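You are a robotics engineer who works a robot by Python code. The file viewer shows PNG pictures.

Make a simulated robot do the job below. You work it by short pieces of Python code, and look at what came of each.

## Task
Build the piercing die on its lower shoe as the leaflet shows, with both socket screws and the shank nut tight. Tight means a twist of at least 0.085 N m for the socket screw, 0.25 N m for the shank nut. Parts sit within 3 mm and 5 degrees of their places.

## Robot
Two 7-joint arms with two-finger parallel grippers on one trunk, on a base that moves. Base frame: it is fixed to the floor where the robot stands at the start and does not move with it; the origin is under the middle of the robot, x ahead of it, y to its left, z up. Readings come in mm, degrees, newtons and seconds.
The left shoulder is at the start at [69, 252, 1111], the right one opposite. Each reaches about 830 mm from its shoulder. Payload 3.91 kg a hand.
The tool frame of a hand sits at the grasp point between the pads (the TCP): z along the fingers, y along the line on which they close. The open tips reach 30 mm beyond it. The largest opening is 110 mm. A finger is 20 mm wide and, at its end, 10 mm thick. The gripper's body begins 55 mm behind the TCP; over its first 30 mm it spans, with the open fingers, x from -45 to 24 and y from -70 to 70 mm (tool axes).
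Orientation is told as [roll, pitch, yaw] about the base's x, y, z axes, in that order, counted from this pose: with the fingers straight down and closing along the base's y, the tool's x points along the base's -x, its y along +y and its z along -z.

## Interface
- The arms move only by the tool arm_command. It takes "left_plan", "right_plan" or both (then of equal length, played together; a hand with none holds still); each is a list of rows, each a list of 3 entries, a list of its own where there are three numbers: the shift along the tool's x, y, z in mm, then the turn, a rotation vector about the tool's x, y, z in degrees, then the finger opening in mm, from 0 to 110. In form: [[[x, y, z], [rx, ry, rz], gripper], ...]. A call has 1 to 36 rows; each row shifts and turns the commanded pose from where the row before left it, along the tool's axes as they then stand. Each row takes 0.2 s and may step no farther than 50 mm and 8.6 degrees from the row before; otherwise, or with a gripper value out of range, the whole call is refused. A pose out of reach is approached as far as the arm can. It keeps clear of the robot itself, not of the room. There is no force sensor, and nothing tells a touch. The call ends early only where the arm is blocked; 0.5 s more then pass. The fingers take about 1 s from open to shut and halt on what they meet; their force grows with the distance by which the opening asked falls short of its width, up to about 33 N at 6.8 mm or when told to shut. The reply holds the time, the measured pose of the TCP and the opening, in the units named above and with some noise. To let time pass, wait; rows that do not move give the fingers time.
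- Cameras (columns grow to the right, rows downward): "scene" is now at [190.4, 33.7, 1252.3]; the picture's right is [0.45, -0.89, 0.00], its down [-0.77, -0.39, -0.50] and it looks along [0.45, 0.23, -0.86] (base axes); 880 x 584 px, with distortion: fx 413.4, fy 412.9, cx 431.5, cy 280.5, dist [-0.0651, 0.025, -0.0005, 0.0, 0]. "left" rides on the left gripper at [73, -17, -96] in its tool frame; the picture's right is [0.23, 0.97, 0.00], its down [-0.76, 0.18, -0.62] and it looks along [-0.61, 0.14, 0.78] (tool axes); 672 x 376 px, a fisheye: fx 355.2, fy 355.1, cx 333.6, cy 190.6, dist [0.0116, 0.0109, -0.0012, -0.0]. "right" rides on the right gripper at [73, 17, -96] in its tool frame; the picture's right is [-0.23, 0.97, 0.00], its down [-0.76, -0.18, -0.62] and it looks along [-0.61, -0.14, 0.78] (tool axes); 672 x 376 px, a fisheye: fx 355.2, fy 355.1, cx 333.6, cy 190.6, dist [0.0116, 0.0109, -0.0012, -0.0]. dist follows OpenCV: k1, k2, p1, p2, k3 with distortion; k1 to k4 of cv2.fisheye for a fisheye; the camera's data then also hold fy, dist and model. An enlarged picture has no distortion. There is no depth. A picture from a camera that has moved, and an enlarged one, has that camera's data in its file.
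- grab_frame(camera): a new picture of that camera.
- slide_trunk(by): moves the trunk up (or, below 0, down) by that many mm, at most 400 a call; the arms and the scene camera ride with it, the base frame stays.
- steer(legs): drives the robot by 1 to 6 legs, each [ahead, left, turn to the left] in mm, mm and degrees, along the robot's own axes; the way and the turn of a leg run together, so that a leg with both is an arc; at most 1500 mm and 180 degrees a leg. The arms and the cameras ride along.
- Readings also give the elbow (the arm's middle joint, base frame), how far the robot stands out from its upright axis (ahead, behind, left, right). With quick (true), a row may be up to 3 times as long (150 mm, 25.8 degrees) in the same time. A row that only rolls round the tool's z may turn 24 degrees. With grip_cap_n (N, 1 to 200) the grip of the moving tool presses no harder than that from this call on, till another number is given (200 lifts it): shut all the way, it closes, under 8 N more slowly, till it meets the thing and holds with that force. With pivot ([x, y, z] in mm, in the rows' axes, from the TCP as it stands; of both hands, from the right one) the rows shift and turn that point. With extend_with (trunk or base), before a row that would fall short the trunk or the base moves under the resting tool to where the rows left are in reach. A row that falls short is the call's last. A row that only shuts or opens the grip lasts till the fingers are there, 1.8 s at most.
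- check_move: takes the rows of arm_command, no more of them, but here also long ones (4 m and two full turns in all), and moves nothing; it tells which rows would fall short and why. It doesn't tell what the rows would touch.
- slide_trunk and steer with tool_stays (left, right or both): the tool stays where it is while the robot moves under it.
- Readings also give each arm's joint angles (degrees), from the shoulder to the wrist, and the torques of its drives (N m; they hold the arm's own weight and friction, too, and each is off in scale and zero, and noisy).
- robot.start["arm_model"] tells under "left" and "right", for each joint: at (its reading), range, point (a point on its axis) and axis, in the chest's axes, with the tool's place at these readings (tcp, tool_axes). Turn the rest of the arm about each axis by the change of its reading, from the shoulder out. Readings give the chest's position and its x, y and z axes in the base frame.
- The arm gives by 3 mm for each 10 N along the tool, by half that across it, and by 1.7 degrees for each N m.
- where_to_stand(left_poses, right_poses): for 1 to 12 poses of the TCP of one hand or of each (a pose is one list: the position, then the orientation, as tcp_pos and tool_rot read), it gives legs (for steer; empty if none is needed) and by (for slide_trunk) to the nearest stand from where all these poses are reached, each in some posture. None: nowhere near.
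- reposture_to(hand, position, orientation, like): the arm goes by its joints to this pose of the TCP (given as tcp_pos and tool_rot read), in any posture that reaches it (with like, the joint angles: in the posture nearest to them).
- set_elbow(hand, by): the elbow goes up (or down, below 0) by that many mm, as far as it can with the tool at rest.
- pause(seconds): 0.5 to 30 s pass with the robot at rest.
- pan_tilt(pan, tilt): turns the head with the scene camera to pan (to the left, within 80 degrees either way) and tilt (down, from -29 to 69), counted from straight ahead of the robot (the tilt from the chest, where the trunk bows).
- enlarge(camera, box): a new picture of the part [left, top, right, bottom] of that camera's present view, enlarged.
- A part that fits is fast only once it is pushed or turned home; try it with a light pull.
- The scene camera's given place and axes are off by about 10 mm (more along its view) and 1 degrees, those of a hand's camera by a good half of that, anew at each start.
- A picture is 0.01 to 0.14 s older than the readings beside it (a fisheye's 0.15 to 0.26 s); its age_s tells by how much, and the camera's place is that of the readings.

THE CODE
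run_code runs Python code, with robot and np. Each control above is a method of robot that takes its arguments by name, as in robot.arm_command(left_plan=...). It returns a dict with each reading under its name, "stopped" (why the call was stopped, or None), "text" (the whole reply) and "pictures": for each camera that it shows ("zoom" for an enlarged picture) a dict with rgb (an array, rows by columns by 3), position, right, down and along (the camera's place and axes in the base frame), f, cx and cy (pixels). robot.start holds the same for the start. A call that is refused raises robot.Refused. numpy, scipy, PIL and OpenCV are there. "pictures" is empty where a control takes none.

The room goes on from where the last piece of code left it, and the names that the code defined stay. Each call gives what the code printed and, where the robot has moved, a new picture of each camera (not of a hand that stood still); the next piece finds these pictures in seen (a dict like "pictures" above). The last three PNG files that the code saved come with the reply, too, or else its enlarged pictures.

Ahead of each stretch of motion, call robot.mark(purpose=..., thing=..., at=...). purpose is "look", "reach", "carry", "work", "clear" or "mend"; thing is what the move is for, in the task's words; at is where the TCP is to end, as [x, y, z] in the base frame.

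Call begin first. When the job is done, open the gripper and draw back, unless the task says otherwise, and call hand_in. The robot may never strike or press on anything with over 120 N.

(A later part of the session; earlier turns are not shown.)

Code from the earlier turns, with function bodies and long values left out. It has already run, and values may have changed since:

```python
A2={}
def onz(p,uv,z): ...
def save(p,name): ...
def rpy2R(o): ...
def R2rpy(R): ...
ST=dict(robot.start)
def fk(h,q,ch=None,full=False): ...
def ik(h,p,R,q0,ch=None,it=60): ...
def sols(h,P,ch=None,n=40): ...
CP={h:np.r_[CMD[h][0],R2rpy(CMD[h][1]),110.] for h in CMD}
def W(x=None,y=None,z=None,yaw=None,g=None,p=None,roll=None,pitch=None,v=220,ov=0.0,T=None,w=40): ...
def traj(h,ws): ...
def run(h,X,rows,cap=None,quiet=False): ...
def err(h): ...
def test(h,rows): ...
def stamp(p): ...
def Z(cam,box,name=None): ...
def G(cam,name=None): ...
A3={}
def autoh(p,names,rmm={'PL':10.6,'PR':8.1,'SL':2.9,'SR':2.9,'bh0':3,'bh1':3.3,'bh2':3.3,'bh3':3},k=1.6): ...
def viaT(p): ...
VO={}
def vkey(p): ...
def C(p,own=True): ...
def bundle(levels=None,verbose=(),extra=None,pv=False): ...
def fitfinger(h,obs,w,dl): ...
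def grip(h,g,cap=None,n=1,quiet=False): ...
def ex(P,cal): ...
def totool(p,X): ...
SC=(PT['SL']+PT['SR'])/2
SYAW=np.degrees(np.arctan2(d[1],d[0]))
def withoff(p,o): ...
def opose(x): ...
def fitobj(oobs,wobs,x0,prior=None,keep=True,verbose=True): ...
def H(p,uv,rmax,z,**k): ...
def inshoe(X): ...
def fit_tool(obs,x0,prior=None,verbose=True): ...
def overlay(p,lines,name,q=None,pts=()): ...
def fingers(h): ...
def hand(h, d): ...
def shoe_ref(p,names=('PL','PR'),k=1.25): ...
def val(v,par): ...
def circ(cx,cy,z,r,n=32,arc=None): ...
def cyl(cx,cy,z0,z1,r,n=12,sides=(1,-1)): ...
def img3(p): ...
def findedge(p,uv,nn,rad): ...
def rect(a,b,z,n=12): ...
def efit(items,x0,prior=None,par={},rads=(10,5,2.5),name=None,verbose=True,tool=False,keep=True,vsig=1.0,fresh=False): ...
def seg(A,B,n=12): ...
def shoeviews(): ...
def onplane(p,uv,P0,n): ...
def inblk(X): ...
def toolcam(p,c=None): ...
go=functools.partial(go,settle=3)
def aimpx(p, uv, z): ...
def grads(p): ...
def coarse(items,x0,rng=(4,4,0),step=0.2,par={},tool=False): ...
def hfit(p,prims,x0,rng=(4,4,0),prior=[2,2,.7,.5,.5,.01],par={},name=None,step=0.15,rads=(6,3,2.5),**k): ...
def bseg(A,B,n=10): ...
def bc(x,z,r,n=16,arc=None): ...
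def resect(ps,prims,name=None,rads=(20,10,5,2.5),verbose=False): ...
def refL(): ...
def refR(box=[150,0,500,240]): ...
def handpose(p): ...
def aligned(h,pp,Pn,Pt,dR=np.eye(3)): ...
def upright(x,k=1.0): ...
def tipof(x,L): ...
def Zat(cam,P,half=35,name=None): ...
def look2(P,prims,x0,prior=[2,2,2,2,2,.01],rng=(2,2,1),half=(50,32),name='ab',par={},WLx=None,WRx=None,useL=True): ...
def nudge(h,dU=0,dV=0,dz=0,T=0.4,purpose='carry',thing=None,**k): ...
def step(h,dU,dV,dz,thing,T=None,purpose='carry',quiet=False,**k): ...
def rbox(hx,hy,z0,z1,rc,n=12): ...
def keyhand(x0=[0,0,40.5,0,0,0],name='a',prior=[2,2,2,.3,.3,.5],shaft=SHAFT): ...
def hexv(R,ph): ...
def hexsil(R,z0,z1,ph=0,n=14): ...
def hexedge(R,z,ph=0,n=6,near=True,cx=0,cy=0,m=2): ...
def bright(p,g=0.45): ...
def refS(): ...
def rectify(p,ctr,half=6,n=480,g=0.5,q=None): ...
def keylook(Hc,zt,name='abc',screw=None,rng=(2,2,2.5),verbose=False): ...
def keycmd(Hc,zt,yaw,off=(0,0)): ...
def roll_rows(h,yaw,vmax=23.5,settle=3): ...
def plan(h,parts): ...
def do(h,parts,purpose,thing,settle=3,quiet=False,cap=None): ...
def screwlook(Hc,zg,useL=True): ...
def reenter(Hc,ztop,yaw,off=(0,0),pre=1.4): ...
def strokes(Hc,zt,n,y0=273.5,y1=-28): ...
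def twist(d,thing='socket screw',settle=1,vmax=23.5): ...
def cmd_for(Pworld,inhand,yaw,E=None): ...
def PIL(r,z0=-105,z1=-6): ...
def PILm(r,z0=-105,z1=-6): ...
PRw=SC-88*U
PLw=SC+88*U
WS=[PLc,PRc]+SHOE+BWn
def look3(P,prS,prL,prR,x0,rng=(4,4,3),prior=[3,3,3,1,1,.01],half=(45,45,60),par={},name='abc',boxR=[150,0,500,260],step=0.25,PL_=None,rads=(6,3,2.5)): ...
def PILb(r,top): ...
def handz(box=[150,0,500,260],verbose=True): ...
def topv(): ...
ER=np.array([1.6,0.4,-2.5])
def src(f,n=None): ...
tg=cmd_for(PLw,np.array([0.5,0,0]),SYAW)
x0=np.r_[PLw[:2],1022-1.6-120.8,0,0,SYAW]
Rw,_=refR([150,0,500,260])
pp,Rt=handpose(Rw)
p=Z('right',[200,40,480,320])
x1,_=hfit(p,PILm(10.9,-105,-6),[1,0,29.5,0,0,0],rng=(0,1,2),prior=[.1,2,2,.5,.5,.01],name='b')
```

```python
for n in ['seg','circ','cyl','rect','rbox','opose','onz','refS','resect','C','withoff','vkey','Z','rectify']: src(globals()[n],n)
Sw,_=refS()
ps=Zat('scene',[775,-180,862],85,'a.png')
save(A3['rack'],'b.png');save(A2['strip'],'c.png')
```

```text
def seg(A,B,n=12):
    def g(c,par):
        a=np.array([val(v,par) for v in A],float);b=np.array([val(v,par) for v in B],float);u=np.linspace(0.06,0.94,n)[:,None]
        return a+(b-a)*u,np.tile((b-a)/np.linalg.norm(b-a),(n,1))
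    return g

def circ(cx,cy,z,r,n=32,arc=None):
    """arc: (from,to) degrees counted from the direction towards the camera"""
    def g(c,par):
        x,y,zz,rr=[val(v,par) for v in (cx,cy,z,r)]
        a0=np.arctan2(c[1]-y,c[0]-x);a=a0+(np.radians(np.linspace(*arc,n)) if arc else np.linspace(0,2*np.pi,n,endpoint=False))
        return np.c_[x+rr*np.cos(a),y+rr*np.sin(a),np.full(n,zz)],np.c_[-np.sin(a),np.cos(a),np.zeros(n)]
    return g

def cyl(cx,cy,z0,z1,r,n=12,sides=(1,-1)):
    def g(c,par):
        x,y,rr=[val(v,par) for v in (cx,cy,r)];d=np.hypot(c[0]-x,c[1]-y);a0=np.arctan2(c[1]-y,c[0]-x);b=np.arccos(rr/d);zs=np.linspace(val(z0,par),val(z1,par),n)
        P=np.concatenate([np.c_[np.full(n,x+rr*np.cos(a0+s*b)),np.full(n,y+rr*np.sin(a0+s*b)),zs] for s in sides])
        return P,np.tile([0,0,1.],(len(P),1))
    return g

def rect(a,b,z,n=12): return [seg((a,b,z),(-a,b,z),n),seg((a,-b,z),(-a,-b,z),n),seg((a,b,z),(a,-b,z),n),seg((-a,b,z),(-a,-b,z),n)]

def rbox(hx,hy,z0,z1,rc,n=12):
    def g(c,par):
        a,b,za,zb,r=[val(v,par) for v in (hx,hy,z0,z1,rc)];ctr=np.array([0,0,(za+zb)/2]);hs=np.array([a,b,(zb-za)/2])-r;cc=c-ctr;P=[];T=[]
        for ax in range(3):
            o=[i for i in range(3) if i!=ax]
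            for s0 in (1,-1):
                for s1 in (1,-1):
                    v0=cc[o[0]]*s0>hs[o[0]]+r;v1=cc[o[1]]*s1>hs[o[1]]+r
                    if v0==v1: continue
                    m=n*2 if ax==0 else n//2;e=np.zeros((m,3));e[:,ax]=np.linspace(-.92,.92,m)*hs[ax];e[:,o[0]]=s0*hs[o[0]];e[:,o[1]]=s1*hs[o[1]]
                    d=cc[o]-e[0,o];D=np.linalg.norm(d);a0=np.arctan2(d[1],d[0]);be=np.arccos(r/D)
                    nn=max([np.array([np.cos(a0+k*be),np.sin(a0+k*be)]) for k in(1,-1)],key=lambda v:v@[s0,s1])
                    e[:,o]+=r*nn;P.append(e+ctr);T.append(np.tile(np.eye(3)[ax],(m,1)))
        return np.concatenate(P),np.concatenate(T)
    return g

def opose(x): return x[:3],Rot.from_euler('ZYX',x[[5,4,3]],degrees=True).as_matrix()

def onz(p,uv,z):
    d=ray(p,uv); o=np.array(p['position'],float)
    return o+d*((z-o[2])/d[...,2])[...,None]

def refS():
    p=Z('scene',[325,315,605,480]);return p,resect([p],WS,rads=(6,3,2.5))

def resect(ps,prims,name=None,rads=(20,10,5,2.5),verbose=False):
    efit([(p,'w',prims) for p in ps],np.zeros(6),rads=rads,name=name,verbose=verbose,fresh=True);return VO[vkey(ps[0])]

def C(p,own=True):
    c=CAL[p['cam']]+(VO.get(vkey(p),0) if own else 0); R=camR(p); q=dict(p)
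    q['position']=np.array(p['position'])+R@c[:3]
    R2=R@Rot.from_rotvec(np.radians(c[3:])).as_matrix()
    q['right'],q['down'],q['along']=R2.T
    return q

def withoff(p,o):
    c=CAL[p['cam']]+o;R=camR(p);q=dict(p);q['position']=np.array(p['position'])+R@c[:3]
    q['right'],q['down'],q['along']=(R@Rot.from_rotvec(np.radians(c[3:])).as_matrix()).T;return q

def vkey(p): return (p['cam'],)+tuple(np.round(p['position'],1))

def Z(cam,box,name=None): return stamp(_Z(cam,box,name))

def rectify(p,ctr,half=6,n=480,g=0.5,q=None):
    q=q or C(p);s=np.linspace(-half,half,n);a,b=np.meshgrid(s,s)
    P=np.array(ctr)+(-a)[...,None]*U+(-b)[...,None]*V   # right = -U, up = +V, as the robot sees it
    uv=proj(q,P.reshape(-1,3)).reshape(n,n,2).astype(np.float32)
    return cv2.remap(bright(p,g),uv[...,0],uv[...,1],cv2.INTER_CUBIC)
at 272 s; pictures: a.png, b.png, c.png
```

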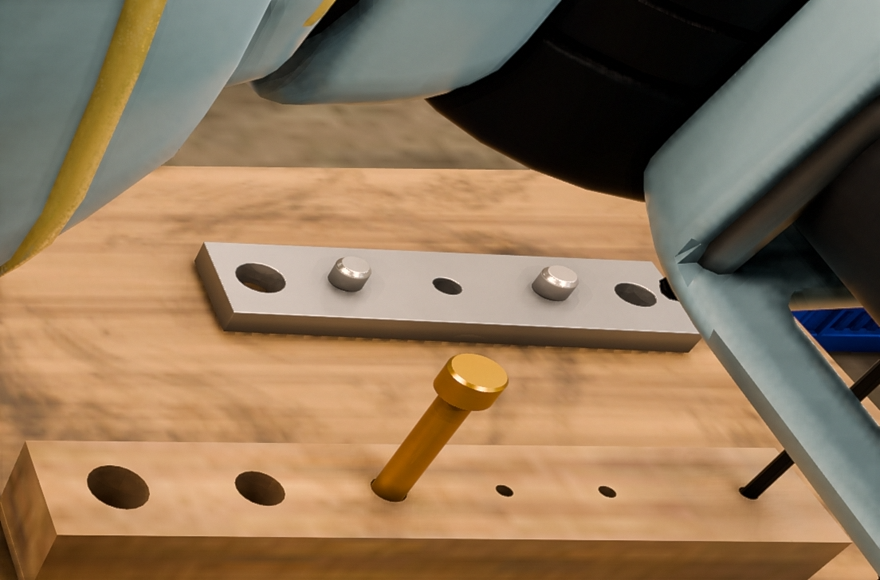

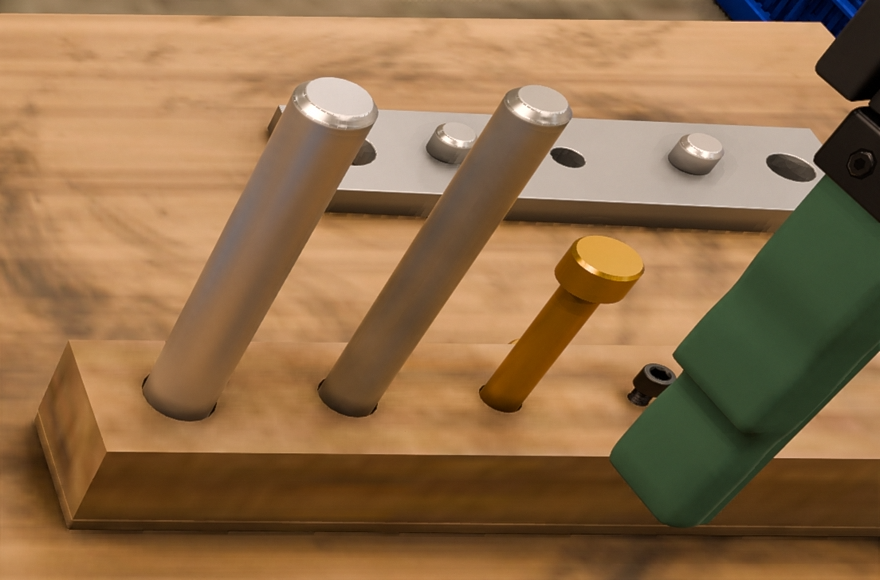

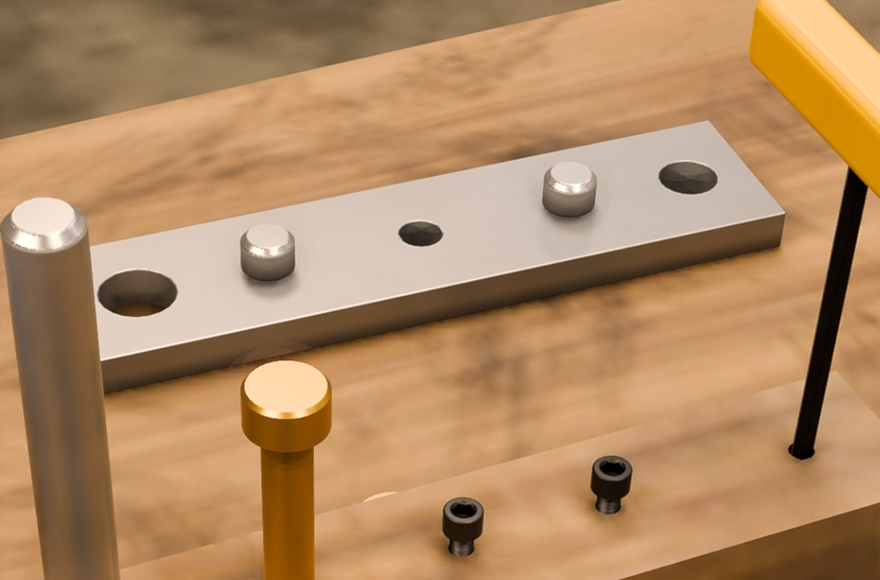

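```python
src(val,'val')
q=C(ps);print(vkey(ps) in VO, VO.get(vkey(ps)))
for z in (862,864,866):
    pts=onz(q,np.array([[260,277],[447,286],[635,294],[204,242],[233,313],[699,334],[652,262]],float),z);print(z,pts[:,:2].round(1).tolist(),np.linalg.norm(pts[0]-pts[2]))
print(onz(q,np.array([[223,330],[686,352]],float),850))
```

```text
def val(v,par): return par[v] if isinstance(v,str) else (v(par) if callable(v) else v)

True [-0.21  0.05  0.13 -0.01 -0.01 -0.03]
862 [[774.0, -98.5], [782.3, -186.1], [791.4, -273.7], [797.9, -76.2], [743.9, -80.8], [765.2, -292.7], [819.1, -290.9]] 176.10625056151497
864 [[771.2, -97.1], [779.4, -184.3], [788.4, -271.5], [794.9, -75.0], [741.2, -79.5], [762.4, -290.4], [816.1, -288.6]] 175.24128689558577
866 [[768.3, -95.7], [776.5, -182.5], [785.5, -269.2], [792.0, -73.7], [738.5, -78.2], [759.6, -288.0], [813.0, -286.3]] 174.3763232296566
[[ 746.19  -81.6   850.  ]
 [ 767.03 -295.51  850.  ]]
at 272 s; pictures: none, as the robot has not moved
```

```python
neg=lambda n:(lambda p:-p[n])
def STRP(sides=True):
    L,B='L','B'
    out=[seg((L,B,0),(neg(L),B,0),30),seg((L,neg(B),0),(neg(L),neg(B),0),30),seg((L,B,0),(L,neg(B),0),10),seg((neg(L),B,0),(neg(L),neg(B),0),10),
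         circ(88,0,0,'r1',24),circ(-88,0,0,'r2',24),circ(0,0,0,'r0',16)]
    for s in ('pu',neg('pu')):
        out+=[circ(s,0,0,'rp',10,arc=(-70,70)),cyl(s,0,1,lambda p:p['hp']-3,'rp',4),circ(s,0,'hp','rt',14)]
    return out
parS=dict(L=(107,2),B=(27,2),r1=(11.5,1),r2=(9,1),r0=(6.5,1),pu=(48,3),rp=(9,1),hp=(11,3),rt=(6.5,1),th=(12.5,2))
bot=[seg(('L','B',neg('th')),(neg('L'),'B',neg('th')),30),seg(('L','B',neg('th')),('L',neg('B'),neg('th')),8)]
xs,prS_=efit([(ps,'o',STRP()+bot),(Sw,'w',WS)],[782.3,-186.1,862,0,0,95.7],prior=[3,3,1,.2,.2,2],par=parS,rads=(14,8,5,3,2.5),name='a-')
```

```text
pose [ 782.16 -185.96  862.02    0.02    0.01   95.67] +- [1.19 0.83 0.81 0.19 0.14 0.19] {'L': (107.92, 0.3), 'B': (27.14, 0.21), 'r1': (11.2, 0.2), 'r2': (8.68, 0.2), 'r0': (6.2, 0.24), 'pu': (47.99, 0.18), 'rp': (7.9, 0.15), 'hp': (10.17, 0.26), 'rt': (6.07, 0.24), 'th': (11.46, 0.24)} ['s/o 228/238', 's/w 187/201']
  in shoe frame [-423.55  351.56  -24.07] dyaw -3.17  views [('s', array([-0.19,  0.06,  0.15, -0.01, -0.01, -0.02]))]
at 272 s; pictures: a.png
```

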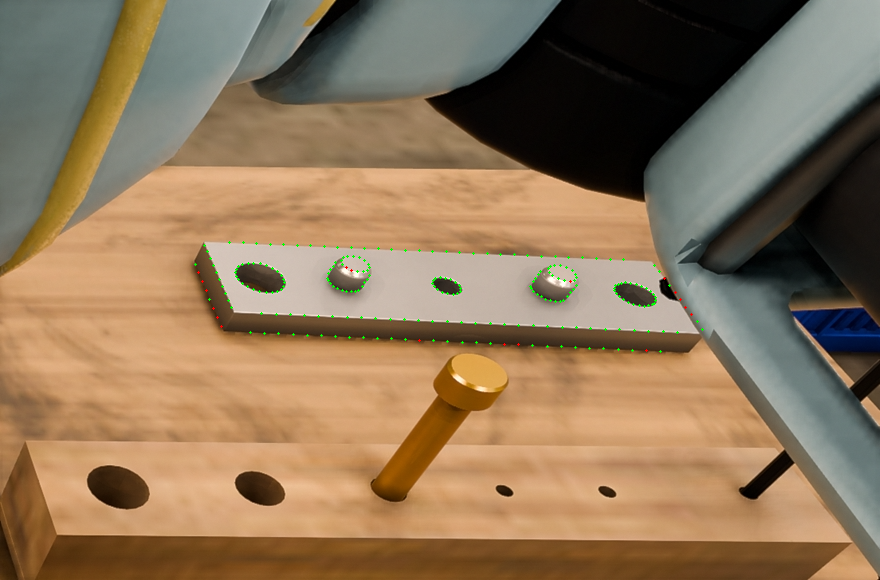

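```python
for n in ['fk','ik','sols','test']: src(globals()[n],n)
print({k:v for k,v in ST.items() if 'elbow' in k or 'chest' in k})
ws=[W(z=CP['right'][2]+6,T=0.4),W(g=50,T=0.6,ov=0.3),W(z=1055,T=1.0,ov=0.3),W(p=xs[:2]-ER[:2],yaw=xs[5],g=80,v=260,ov=0.3),W(z=915,T=1.6,ov=0.55)]
X=go('right',ws,dry=True);print(X[:,[0,1,2,5,6]].round(1))
r=robot.check_move(right_plan=traj('right',ws+[W(z=880)])[1][:36]);print(r['text'])
```

```text
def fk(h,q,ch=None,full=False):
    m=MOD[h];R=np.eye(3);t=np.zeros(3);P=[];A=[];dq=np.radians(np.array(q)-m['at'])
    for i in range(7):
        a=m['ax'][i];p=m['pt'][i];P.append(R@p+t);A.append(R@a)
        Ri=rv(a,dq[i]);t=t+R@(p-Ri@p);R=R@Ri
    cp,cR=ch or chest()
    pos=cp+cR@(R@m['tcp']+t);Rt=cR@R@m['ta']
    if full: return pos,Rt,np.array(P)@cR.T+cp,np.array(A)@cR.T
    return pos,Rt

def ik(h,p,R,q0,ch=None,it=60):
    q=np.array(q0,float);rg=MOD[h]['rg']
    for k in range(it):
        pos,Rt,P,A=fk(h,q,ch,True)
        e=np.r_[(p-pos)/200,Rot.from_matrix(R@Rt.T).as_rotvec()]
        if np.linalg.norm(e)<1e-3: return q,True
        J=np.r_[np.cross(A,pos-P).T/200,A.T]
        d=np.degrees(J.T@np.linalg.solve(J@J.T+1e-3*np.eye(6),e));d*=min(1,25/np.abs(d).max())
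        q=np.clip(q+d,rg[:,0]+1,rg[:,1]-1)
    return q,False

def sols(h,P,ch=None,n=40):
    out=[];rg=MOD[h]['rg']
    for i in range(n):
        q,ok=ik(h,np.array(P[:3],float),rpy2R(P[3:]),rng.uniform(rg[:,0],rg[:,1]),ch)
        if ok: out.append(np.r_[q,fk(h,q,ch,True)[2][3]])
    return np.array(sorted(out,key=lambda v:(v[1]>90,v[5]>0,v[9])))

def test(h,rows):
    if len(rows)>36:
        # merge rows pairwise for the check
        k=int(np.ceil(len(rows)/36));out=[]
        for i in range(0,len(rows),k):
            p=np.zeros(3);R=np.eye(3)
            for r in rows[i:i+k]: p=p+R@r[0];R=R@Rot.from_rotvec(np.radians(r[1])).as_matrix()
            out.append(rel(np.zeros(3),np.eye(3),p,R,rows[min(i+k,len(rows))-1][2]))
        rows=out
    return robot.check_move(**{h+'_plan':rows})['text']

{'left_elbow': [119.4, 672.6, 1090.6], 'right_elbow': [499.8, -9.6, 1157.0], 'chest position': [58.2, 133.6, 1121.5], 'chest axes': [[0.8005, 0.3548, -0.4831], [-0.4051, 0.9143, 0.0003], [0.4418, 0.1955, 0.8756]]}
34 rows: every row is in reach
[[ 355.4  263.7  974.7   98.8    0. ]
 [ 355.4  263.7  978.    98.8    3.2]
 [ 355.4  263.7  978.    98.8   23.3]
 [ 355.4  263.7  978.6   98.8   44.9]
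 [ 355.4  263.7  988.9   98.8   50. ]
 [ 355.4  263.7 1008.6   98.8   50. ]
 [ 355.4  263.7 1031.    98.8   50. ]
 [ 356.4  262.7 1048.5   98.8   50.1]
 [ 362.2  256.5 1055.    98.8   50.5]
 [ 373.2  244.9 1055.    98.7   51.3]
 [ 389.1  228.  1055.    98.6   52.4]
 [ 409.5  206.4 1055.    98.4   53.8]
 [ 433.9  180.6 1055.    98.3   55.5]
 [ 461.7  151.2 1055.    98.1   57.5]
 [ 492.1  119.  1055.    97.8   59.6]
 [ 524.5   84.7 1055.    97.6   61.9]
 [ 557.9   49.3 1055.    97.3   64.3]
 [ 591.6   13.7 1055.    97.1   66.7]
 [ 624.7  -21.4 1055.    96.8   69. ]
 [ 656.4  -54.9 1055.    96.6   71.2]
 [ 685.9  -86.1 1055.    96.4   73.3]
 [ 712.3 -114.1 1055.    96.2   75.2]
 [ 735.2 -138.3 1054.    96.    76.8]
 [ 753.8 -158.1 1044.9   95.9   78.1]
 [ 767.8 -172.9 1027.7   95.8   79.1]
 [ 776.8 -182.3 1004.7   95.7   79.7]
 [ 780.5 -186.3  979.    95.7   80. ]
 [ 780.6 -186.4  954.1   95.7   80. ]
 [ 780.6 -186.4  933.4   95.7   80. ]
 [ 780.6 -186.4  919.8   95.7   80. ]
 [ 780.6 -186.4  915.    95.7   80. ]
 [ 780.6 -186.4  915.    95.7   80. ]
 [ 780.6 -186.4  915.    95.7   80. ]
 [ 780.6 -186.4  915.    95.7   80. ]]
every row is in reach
at 272 s; pictures: scene
```

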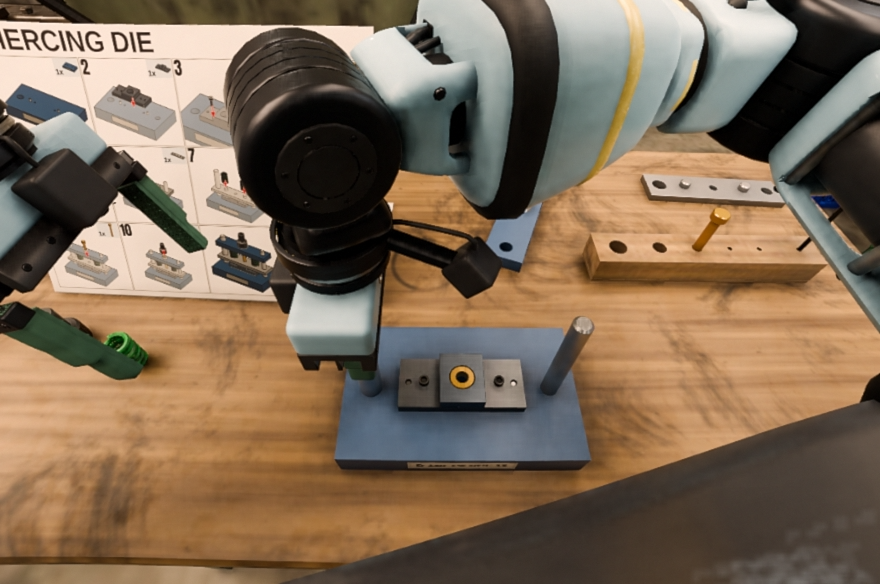

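```python
def follow(h,X,q=None):
    q=np.array(ST[h+'_joint angles'] if q is None else q,float);out=[]
    for x in X:
        q,ok=ik(h,x[:3],rpy2R(x[3:6]),q);P=fk(h,q,None,True)[2];out.append((q.copy(),P,ok))
    return out
X,_=traj('right',ws+[W(z=880)])
F=follow('right',X)
for (q,P,ok),x in list(zip(F,X))[::4]+[(F[-1],X[-1])]: print(x[:3].round(),ok,q.round(),'elb',P[3].round(),'wr',P[5].round())
print(sols('right',np.r_[X[-1,:6]]).round())
```

```text
[355. 264. 975.] True [127.  15. -88. 114.  99. -90.  24.] elb [ 497.  -10. 1160.] wr [ 355.  264. 1165.]
[355. 264. 989.] True [128.  15. -87. 113. 100. -91.  24.] elb [ 496.  -11. 1167.] wr [ 355.  264. 1179.]
[ 362.  256. 1055.] True [134.  16. -82. 111. 108. -97.  21.] elb [ 491.  -21. 1201.] wr [ 362.  256. 1245.]
[ 435.  179. 1055.] True [ 132.   33.  -81.  115.  107. -100.   10.] elb [ 501. -116. 1184.] wr [ 435.  179. 1245.]
[ 560.   47. 1055.] True [ 130.   55.  -81.  107.  102. -105.  -19.] elb [ 473. -236. 1158.] wr [ 560.   47. 1245.]
[ 688.  -88. 1055.] True [ 130.   61.  -82.   80.   92. -108.  -53.] elb [ 456. -269. 1151.] wr [ 688.  -88. 1245.]
[ 769. -174. 1026.] True [ 128.   55.  -85.   49.   86. -103.  -78.] elb [ 474. -237. 1149.] wr [ 769. -174. 1216.]
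[ 781. -186.  932.] True [118.  55. -86.  46.  87. -92. -81.] elb [ 476. -237. 1111.] wr [ 780. -186. 1122.]
[ 781. -186.  880.] True [112.  55. -86.  46.  88. -87. -81.] elb [ 476. -235. 1090.] wr [ 780. -186. 1070.]
[ 781. -186.  880.] True [112.  55. -86.  46.  88. -87. -81.] elb [ 476. -235. 1090.] wr [ 780. -186. 1070.]
[[  88.   34.    4.   46.   15. -109.  -99.  482. -162.  996.]
 [  91.   46.  -29.   46.   48. -102.  -87.  476. -209. 1024.]
 [  91.   46.  -29.   46.   48. -102.  -87.  476. -209. 1024.]
 [ 101.   14.   59.   46.  -53. -101. -123.  499.  -65. 1030.]
 [  93.   48.  -35.   46.   53. -101.  -86.  476. -214. 1030.]
 [  96.   50.  -44.   46.   60.  -98.  -84.  475. -221. 1041.]
 [ 131.   17.  130.   46. -130.  -70. -123.  507.  -72. 1157.]
 [  92.   24.   30.   46.  163.  109.   68.  490. -113.  998.]
 [  92.   24.   30.   46.  163.  109.   68.  490. -113.  998.]
 [  88.   35.    1.   46. -163.  109.   82.  481. -165.  998.]
 [  92.   24.   30.   46.  163.  109.   68.  490. -112.  998.]
 [  92.   23.   32.   46.  160.  108.   67.  490. -108.  999.]
 [  90.   43.  -20.   46. -141.  105.   90.  477. -197. 1014.]
 [ 103.   13.   65.   46.  121.   99.   55.  501.  -59. 1040.]
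 [ 104.   13.   67.   46.  119.   98.   55.  502.  -57. 1042.]
 [ 107.   12.   74.   46.  111.   95.   53.  503.  -51. 1055.]
 [ 105.   54.  -68.   46. -103.   91.   98.  475. -233. 1069.]
 [ 114.   11.   90.   46.   94.   88.   52.  506.  -45. 1085.]
 [ 118.   11.   99.   46.   84.   83.   52.  508.  -46. 1104.]
 [ 125.   53. -114.   46.  -74.   79.   98.  479. -230. 1122.]
 [ 135.   49. -141.   46.  -53.   71.   94.  484. -213. 1152.]
 [ -54.  127.   62.   46.  109.  -78.  -82.  480. -229. 1126.]
 [ -46.  131.   39.   46.  126.  -71.  -86.  484. -214. 1152.]
 [ -43.  134.   29.   46.  135.  -69.  -88.  486. -203. 1163.]
 [ -43.  134.   28.   46.  136.  -68.  -88.  487. -202. 1163.]
 [ -39.  143.    2.   46.  163.  -63.  -98.  494. -166. 1183.]
 [ -48.  130.   46.   46.  -60.   73.   96.  483. -219. 1144.]
 [ -47.  130.   45.   46.  -58.   73.   95.  483. -218. 1146.]]
at 272 s; pictures: none, as the robot has not moved
```

```python
go('right',[W(z=CP['right'][2]+6,T=0.4),W(g=50,T=0.6,ov=0.3),W(z=1055,T=1.0,ov=0.1)],'clear','thick pillar',settle=0,quiet=True)
go('right',[W(p=xs[:2]-ER[:2]-[1,0],yaw=xs[5],g=76,v=280),W(z=912,T=1.6,ov=0.6)],'reach','stripper plate')
print(ST['right_elbow'])
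p=Z('right',[130,0,530,300],'a.png')
```

```text
right [780.1, -187.0, 910.3] [0.1, 0.0, 95.8] w 76.0 q [116.4, 55.7, -87.1, 47.3, 88.5, -89.8, -80.3] tau [17.46, 1.06, 6.19, 0.85, 0.02, -0.08, 0.08] stopped None t 280.2
  meas-cmd [ 0.54 -0.64 -1.7  -0.01  0.1   0.13]
[472.5, -242.0, 1104.9]
at 280 s; pictures: scene, right, a.png
```

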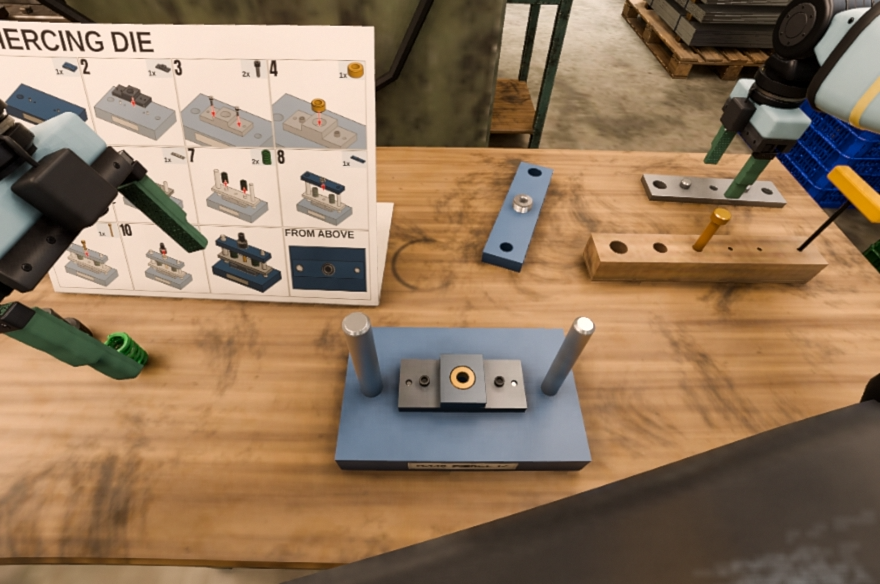

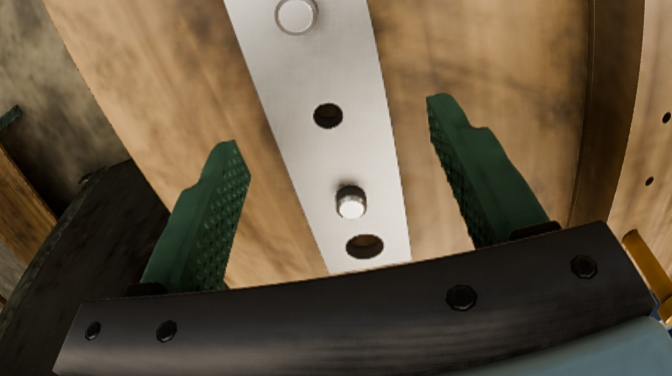

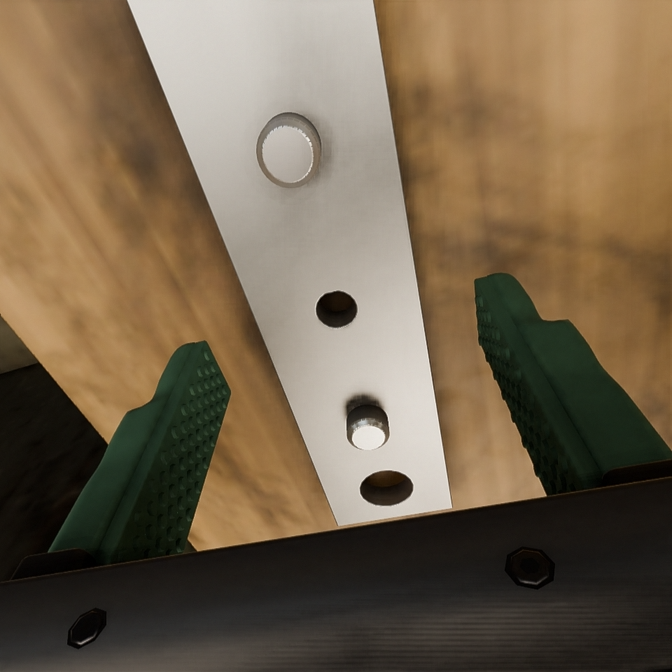

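```python
p2=Z('right',[200,100,460,300])
parS2={k:(v,0.15) for k,v in dict(L=108,B=27,r1=11.25,r2=8.75,r0=6.25,pu=48,rp=8,hp=10,rt=6.1).items()}
xh,prh=hfit([p,p2],STRP(),[0,0,-47.5,0,0,0],rng=(4,4,3),prior=[3,3,3,1,1,2],par=parS2,name='ab',step=0.3)
Sw,_=refS()
for P,r in ((PLw,10.9),(PRw,8.4)):
    q=Zat('scene',P+[0,0,70],55)
    x,_=efit([(q,'o',PILm(r,-112,-6)),(Sw,'w',WS),(q,'w',WS)],np.r_[P[:2],1004.3,0,0,SYAW],prior=[1,1,1,.7,.7,.01],rads=(6,3,2.5),name='c-' if r>10 else None)
```

```text
pose [ -0.1   -1.98 -50.06   0.15   0.08  -0.06] +- [0.22 0.07 0.44 0.34 0.18 0.05] {'L': (108.0, 0.13), 'B': (26.73, 0.09), 'r1': (11.32, 0.09), 'r2': (8.75, 0.15), 'r0': (6.4, 0.09), 'pu': (48.07, 0.11), 'rp': (7.98, 0.07), 'hp': (9.99, 0.13), 'rt': (6.12, 0.09)} ['r/o 156/159', 'r/o 108/117']
pose [ 355.84  265.4  1004.55    0.13    0.02   98.85] +- [0.44 0.25 0.73 0.49 0.2  0.01] {} ['s/o 49/59', 's/w 192/210', 's/w 56/74']
  in shoe frame [ 88.    -0.28 118.46] dyaw 0.00  views [('s', array([-0.3 ,  0.12,  0.14, -0.  , -0.  , -0.03]))]
pose [ 382.69   91.76 1004.      0.09   -0.12   98.85] +- [0.51 0.29 0.69 0.47 0.34 0.01] {} ['s/o 46/58', 's/w 195/210', 's/w 69/81']
  in shoe frame [-87.7   -0.45 117.91] dyaw -0.00  views [('s', array([-0.27,  0.06,  0.06, -0.01, -0.01, -0.05]))]
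at 280 s; pictures: a.png, b.png, c.png
```

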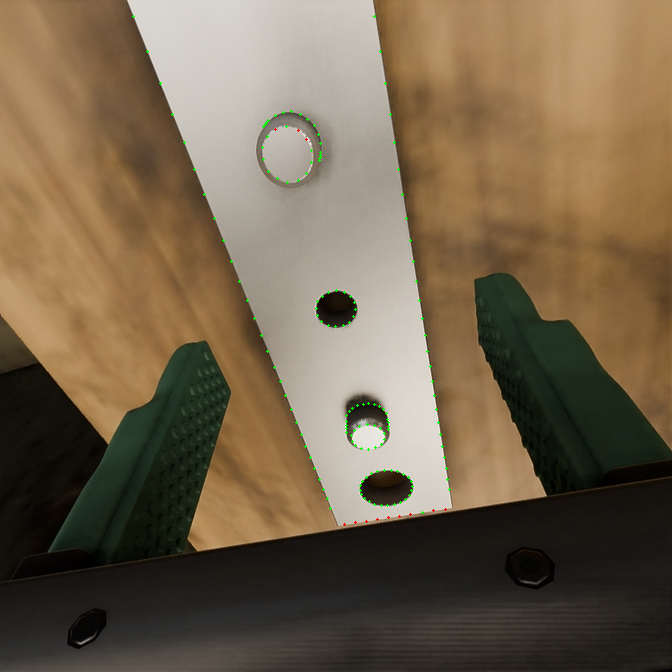

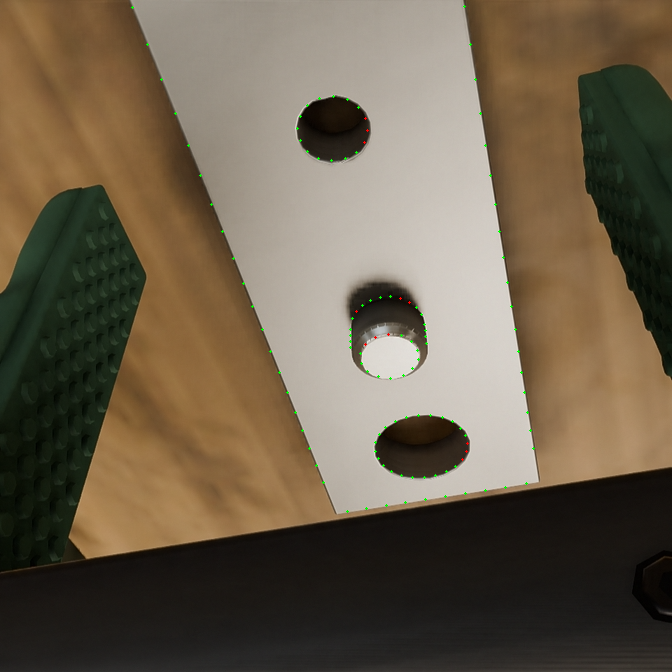

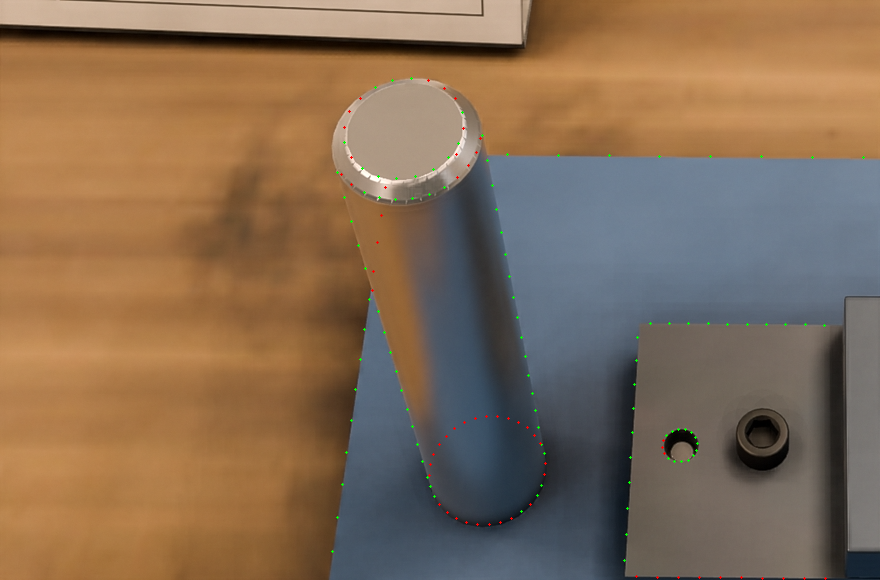

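```python
tg=CP['right'][:3]+hand('right',[xh[0]-1.2,xh[1]*0.8,-30.5]);print(tg)
go('right',[W(p=tg[:2],T=0.5),W(z=tg[2],g=64,T=1.1,ov=0.9)],'reach','stripper plate')
p=Z('right',[130,0,530,300]);p2=Z('right',[200,100,460,300])
xh,prh=hfit([p,p2],STRP(),[1,0,-19.5,0,0,0],rng=(3,3,3),prior=[3,3,3,1,1,2],par=parS2,name='a-',step=0.3);print(ST['right_elbow'])
q=Zat('scene',[782,-186,880],45,'b.png')
```

```text
[ 781.27 -187.49  881.5 ]
right [781.1, -188.3, 879.5] [0.2, -0.1, 95.4] w 64.0 q [112.8, 54.7, -86.4, 45.1, 88.6, -86.6, -81.1] tau [17.28, 1.77, 5.76, 0.67, 0.02, -0.08, 0.11] stopped None t 282.1
  meas-cmd [-0.17 -0.81 -2.    0.08  0.21 -0.27]
pose [  1.35   0.19 -19.65   0.11   0.25   0.34] +- [0.22 0.07 0.36 0.36 0.2  0.06] {'L': (108.0, 0.15), 'B': (26.74, 0.09), 'r1': (11.25, 0.15), 'r2': (8.75, 0.15), 'r0': (6.4, 0.09), 'pu': (48.12, 0.13), 'rp': (8.0, 0.07), 'hp': (10.02, 0.13), 'rt': (6.1, 0.09)} ['r/o 119/126', 'r/o 65/78']
[478.3, -233.6, 1089.7]
at 282 s; pictures: scene, right, a.png, b.png
```

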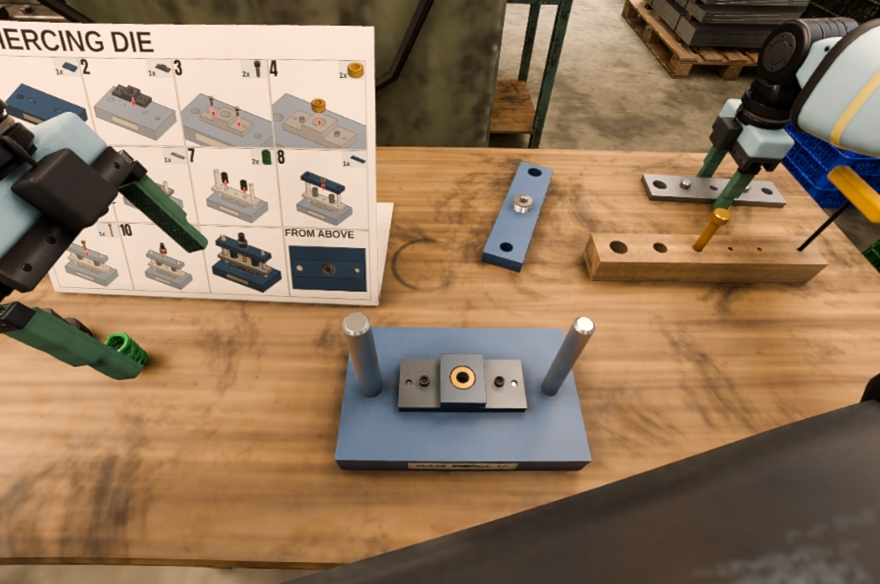

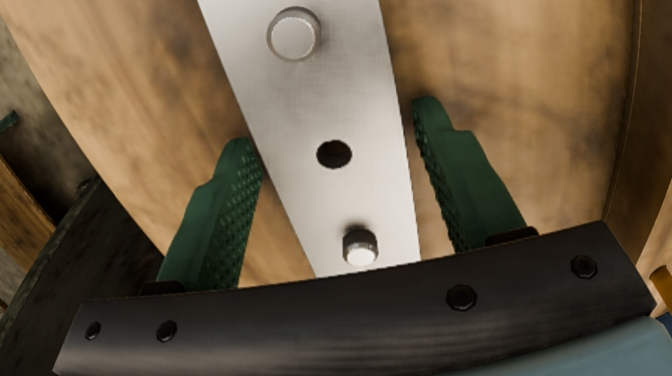

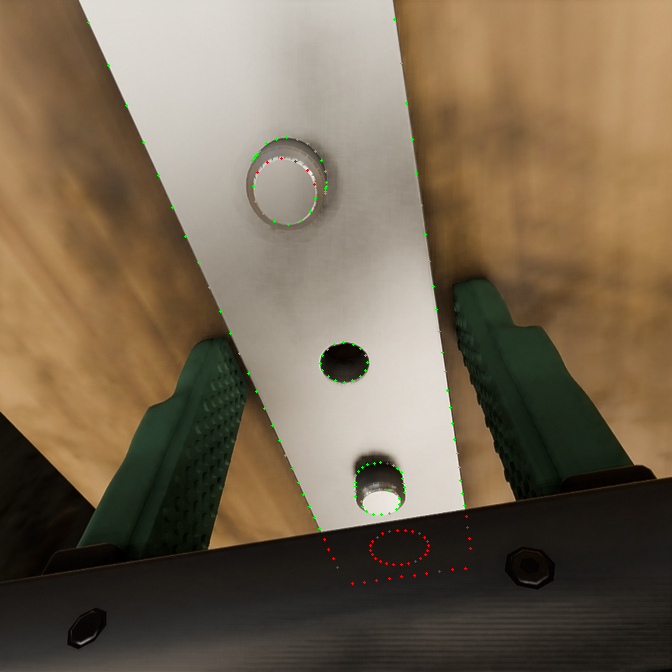

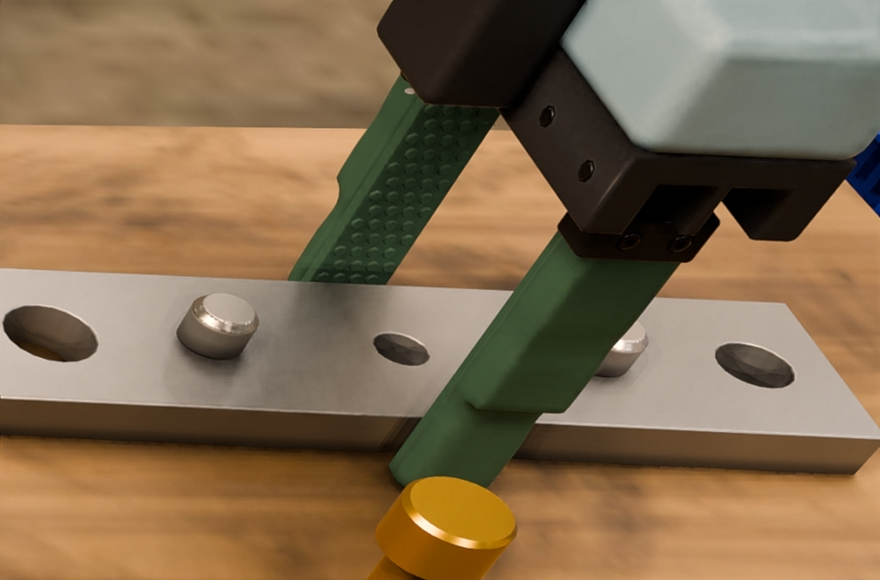

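```python
grip('right',0,n=2)
p=Z('right',[130,0,530,300]);p2=Z('right',[200,100,460,300])
xh,prh=hfit([p,p2],STRP(),xh,rng=(2,2,1),prior=[3,3,3,1,1,2],par=parS2,step=0.3)
go('right',[W(z=CP['right'][2]+16,T=1.0)],'carry','stripper plate')
p=Z('right',[130,0,530,300]);p2=Z('right',[200,100,460,300])
xh2,prh=hfit([p,p2],STRP(),xh,rng=(2,2,2),prior=[3,3,3,2,2,2],par=parS2,name='a-',step=0.3)
q=Zat('scene',[782,-186,880],75,'b.png')
```

```text
right [781.1, -188.5, 879.5] [0.3, -0.1, 95.4] w 54.0 q [112.7, 54.5, -86.4, 44.8, 88.6, -86.6, -81.2] tau [17.87, 0.63, 6.29, -0.04, -0.05, 0.22, -0.03] stopped None t 282.9
  meas-cmd [-0.17 -1.01 -2.    0.07  0.31 -0.27]
pose [  1.53  -0.05 -19.56   0.21   0.25   0.34] +- [0.22 0.07 0.36 0.37 0.2  0.06] {'L': (108.0, 0.15), 'B': (26.74, 0.09), 'r1': (11.25, 0.15), 'r2': (8.75, 0.15), 'r0': (6.42, 0.09), 'pu': (48.12, 0.13), 'rp': (7.99, 0.07), 'hp': (10.01, 0.13), 'rt': (6.11, 0.09)} ['r/o 117/125', 'r/o 67/79']
right [782.1, -186.9, 897.0] [0.2, -0.2, 95.3] w 54.0 q [114.3, 54.7, -85.9, 45.3, 87.9, -88.6, -81.0] tau [22.17, 1.35, 8.51, 1.2, -0.04, -0.09, 0.06] stopped None t 285.3
  meas-cmd [ 0.83  0.59 -0.5   0.18  0.22 -0.37]
pose [  1.56  -0.05 -19.5    0.49   0.23   0.29] +- [0.22 0.07 0.35 0.39 0.2  0.06] {'L': (108.0, 0.15), 'B': (26.72, 0.09), 'r1': (11.25, 0.15), 'r2': (8.75, 0.15), 'r0': (6.42, 0.1), 'pu': (48.14, 0.13), 'rp': (8.01, 0.07), 'hp': (10.0, 0.13), 'rt': (6.07, 0.09)} ['r/o 115/124', 'r/o 64/76']
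at 285 s; pictures: scene, right, a.png, b.png
```

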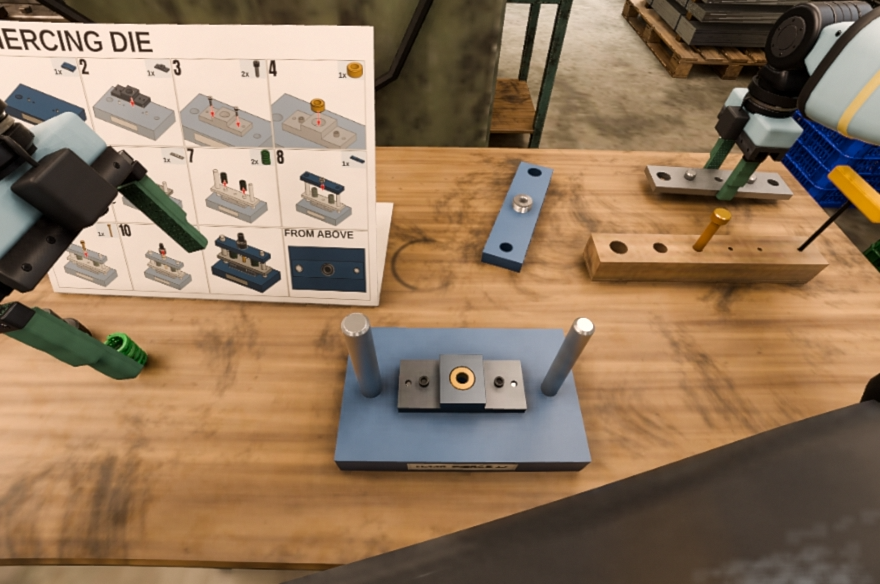

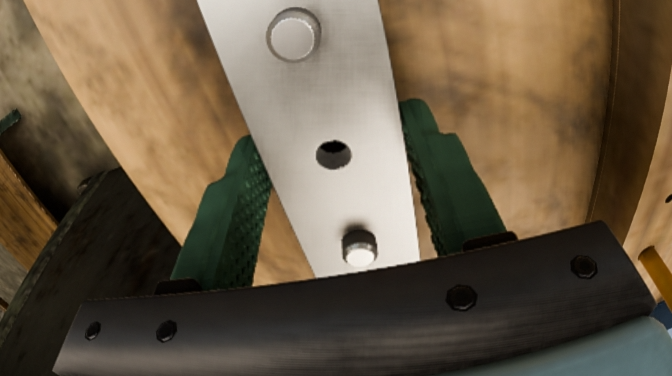

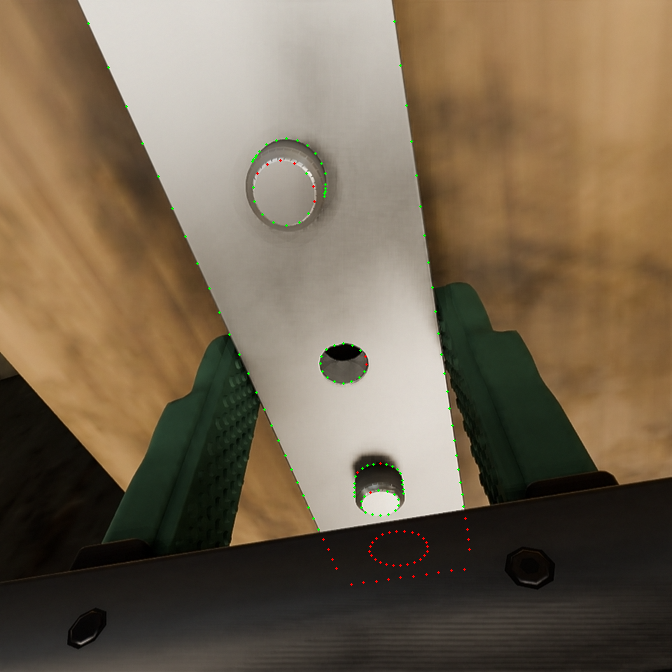

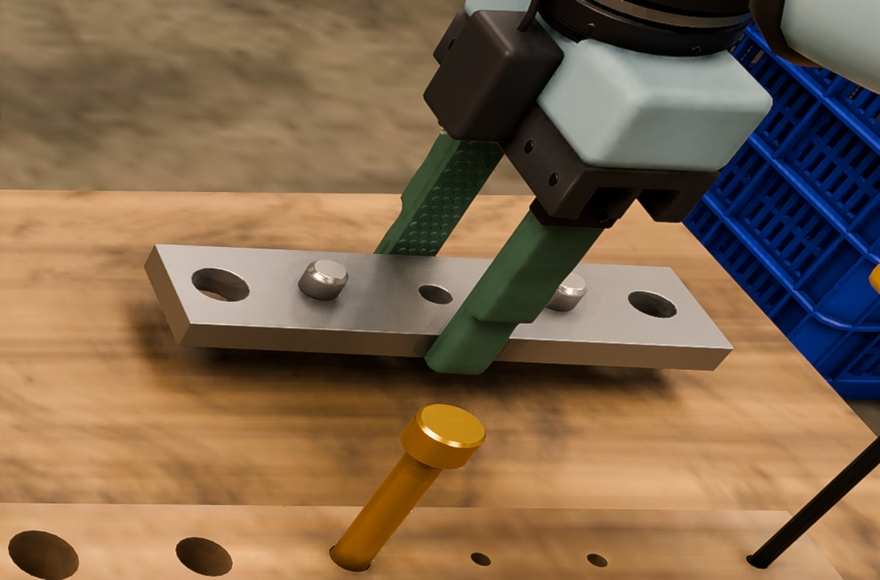

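```python
yaw=SYAW-0.35
tg=cmd_for(np.r_[SC[:2],0],np.array([1.5,0,0]),yaw,np.array([1.2,0.9,0]));print(tg)
ws=[W(z=1054,T=2.4),W(p=tg[:2],yaw=yaw,v=200,ov=0.5)]
X=go('right',ws,dry=True);print(X[::2,[0,1,2,5,6]].round(1))
```

```text
[368.67 176.1    0.  ]
31 rows: every row is in reach
[[ 781.3 -187.5  900.1   95.7    0. ]
 [ 781.3 -187.5  919.8   95.7    0. ]
 [ 781.3 -187.5  954.1   95.7    0. ]
 [ 779.5 -185.9  994.    95.7    0. ]
 [ 763.5 -171.9 1029.2   95.8    0. ]
 [ 732.2 -144.2 1050.4   96.     0. ]
 [ 688.  -105.3 1054.    96.3    0. ]
 [ 634.6  -58.2 1054.    96.7    0. ]
 [ 576.3   -6.8 1054.    97.1    0. ]
 [ 517.9   44.6 1054.    97.5    0. ]
 [ 464.1   92.  1054.    97.8    0. ]
 [ 419.4  131.4 1054.    98.1    0. ]
 [ 387.5  159.5 1054.    98.4    0. ]
 [ 370.8  174.2 1054.    98.5    0. ]
 [ 368.7  176.1 1054.    98.5    0. ]
 [ 368.7  176.1 1054.    98.5    0. ]]
at 285 s; pictures: scene
```

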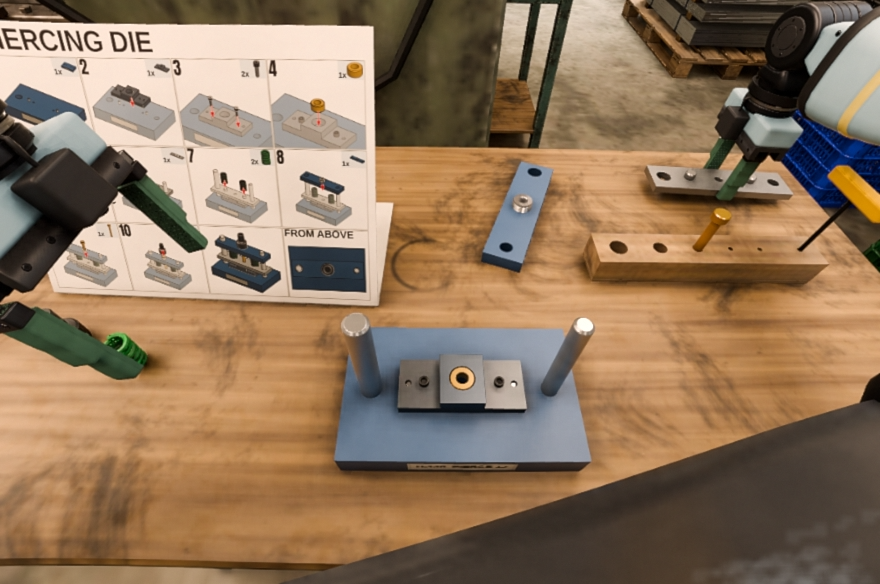

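```python
go('right',ws+[W(z=1047,T=0.6,ov=0.7)],'carry','stripper plate')
p=Z('right',[130,0,530,300]);p2=Z('right',[200,100,460,300])
xh2,prh=hfit([p,p2],STRP(),xh2,rng=(2,2,2),prior=[3,3,3,2,2,2],par=parS2,name='a-',step=0.3)
Zat('scene',PLw+[0,0,125],50,'b.png');Zat('scene',PRw+[0,0,125],50,'c.png')
```

```text
right [368.8, 176.8, 1044.2] [0.1, -0.1, 98.6] w 54.0 q [134.6, 30.1, -81.4, 124.8, 110.5, -95.4, 22.1] tau [17.21, 0.64, 10.28, -2.96, 0.08, -0.08, 0.06] stopped None t 291.8
  meas-cmd [ 0.13  0.7  -2.8   0.08  0.11  0.1 ]
pose [  1.81  -0.08 -19.94   0.21  -0.17   0.34] +- [0.23 0.07 0.37 0.37 0.23 0.06] {'L': (108.0, 0.15), 'B': (26.76, 0.09), 'r1': (11.25, 0.15), 'r2': (8.75, 0.15), 'r0': (6.43, 0.1), 'pu': (48.11, 0.13), 'rp': (8.0, 0.07), 'hp': (10.03, 0.13), 'rt': (6.01, 0.08)} ['r/o 115/126', 'r/o 62/78']
at 292 s; pictures: scene, right, a.png, b.png, c.png
```

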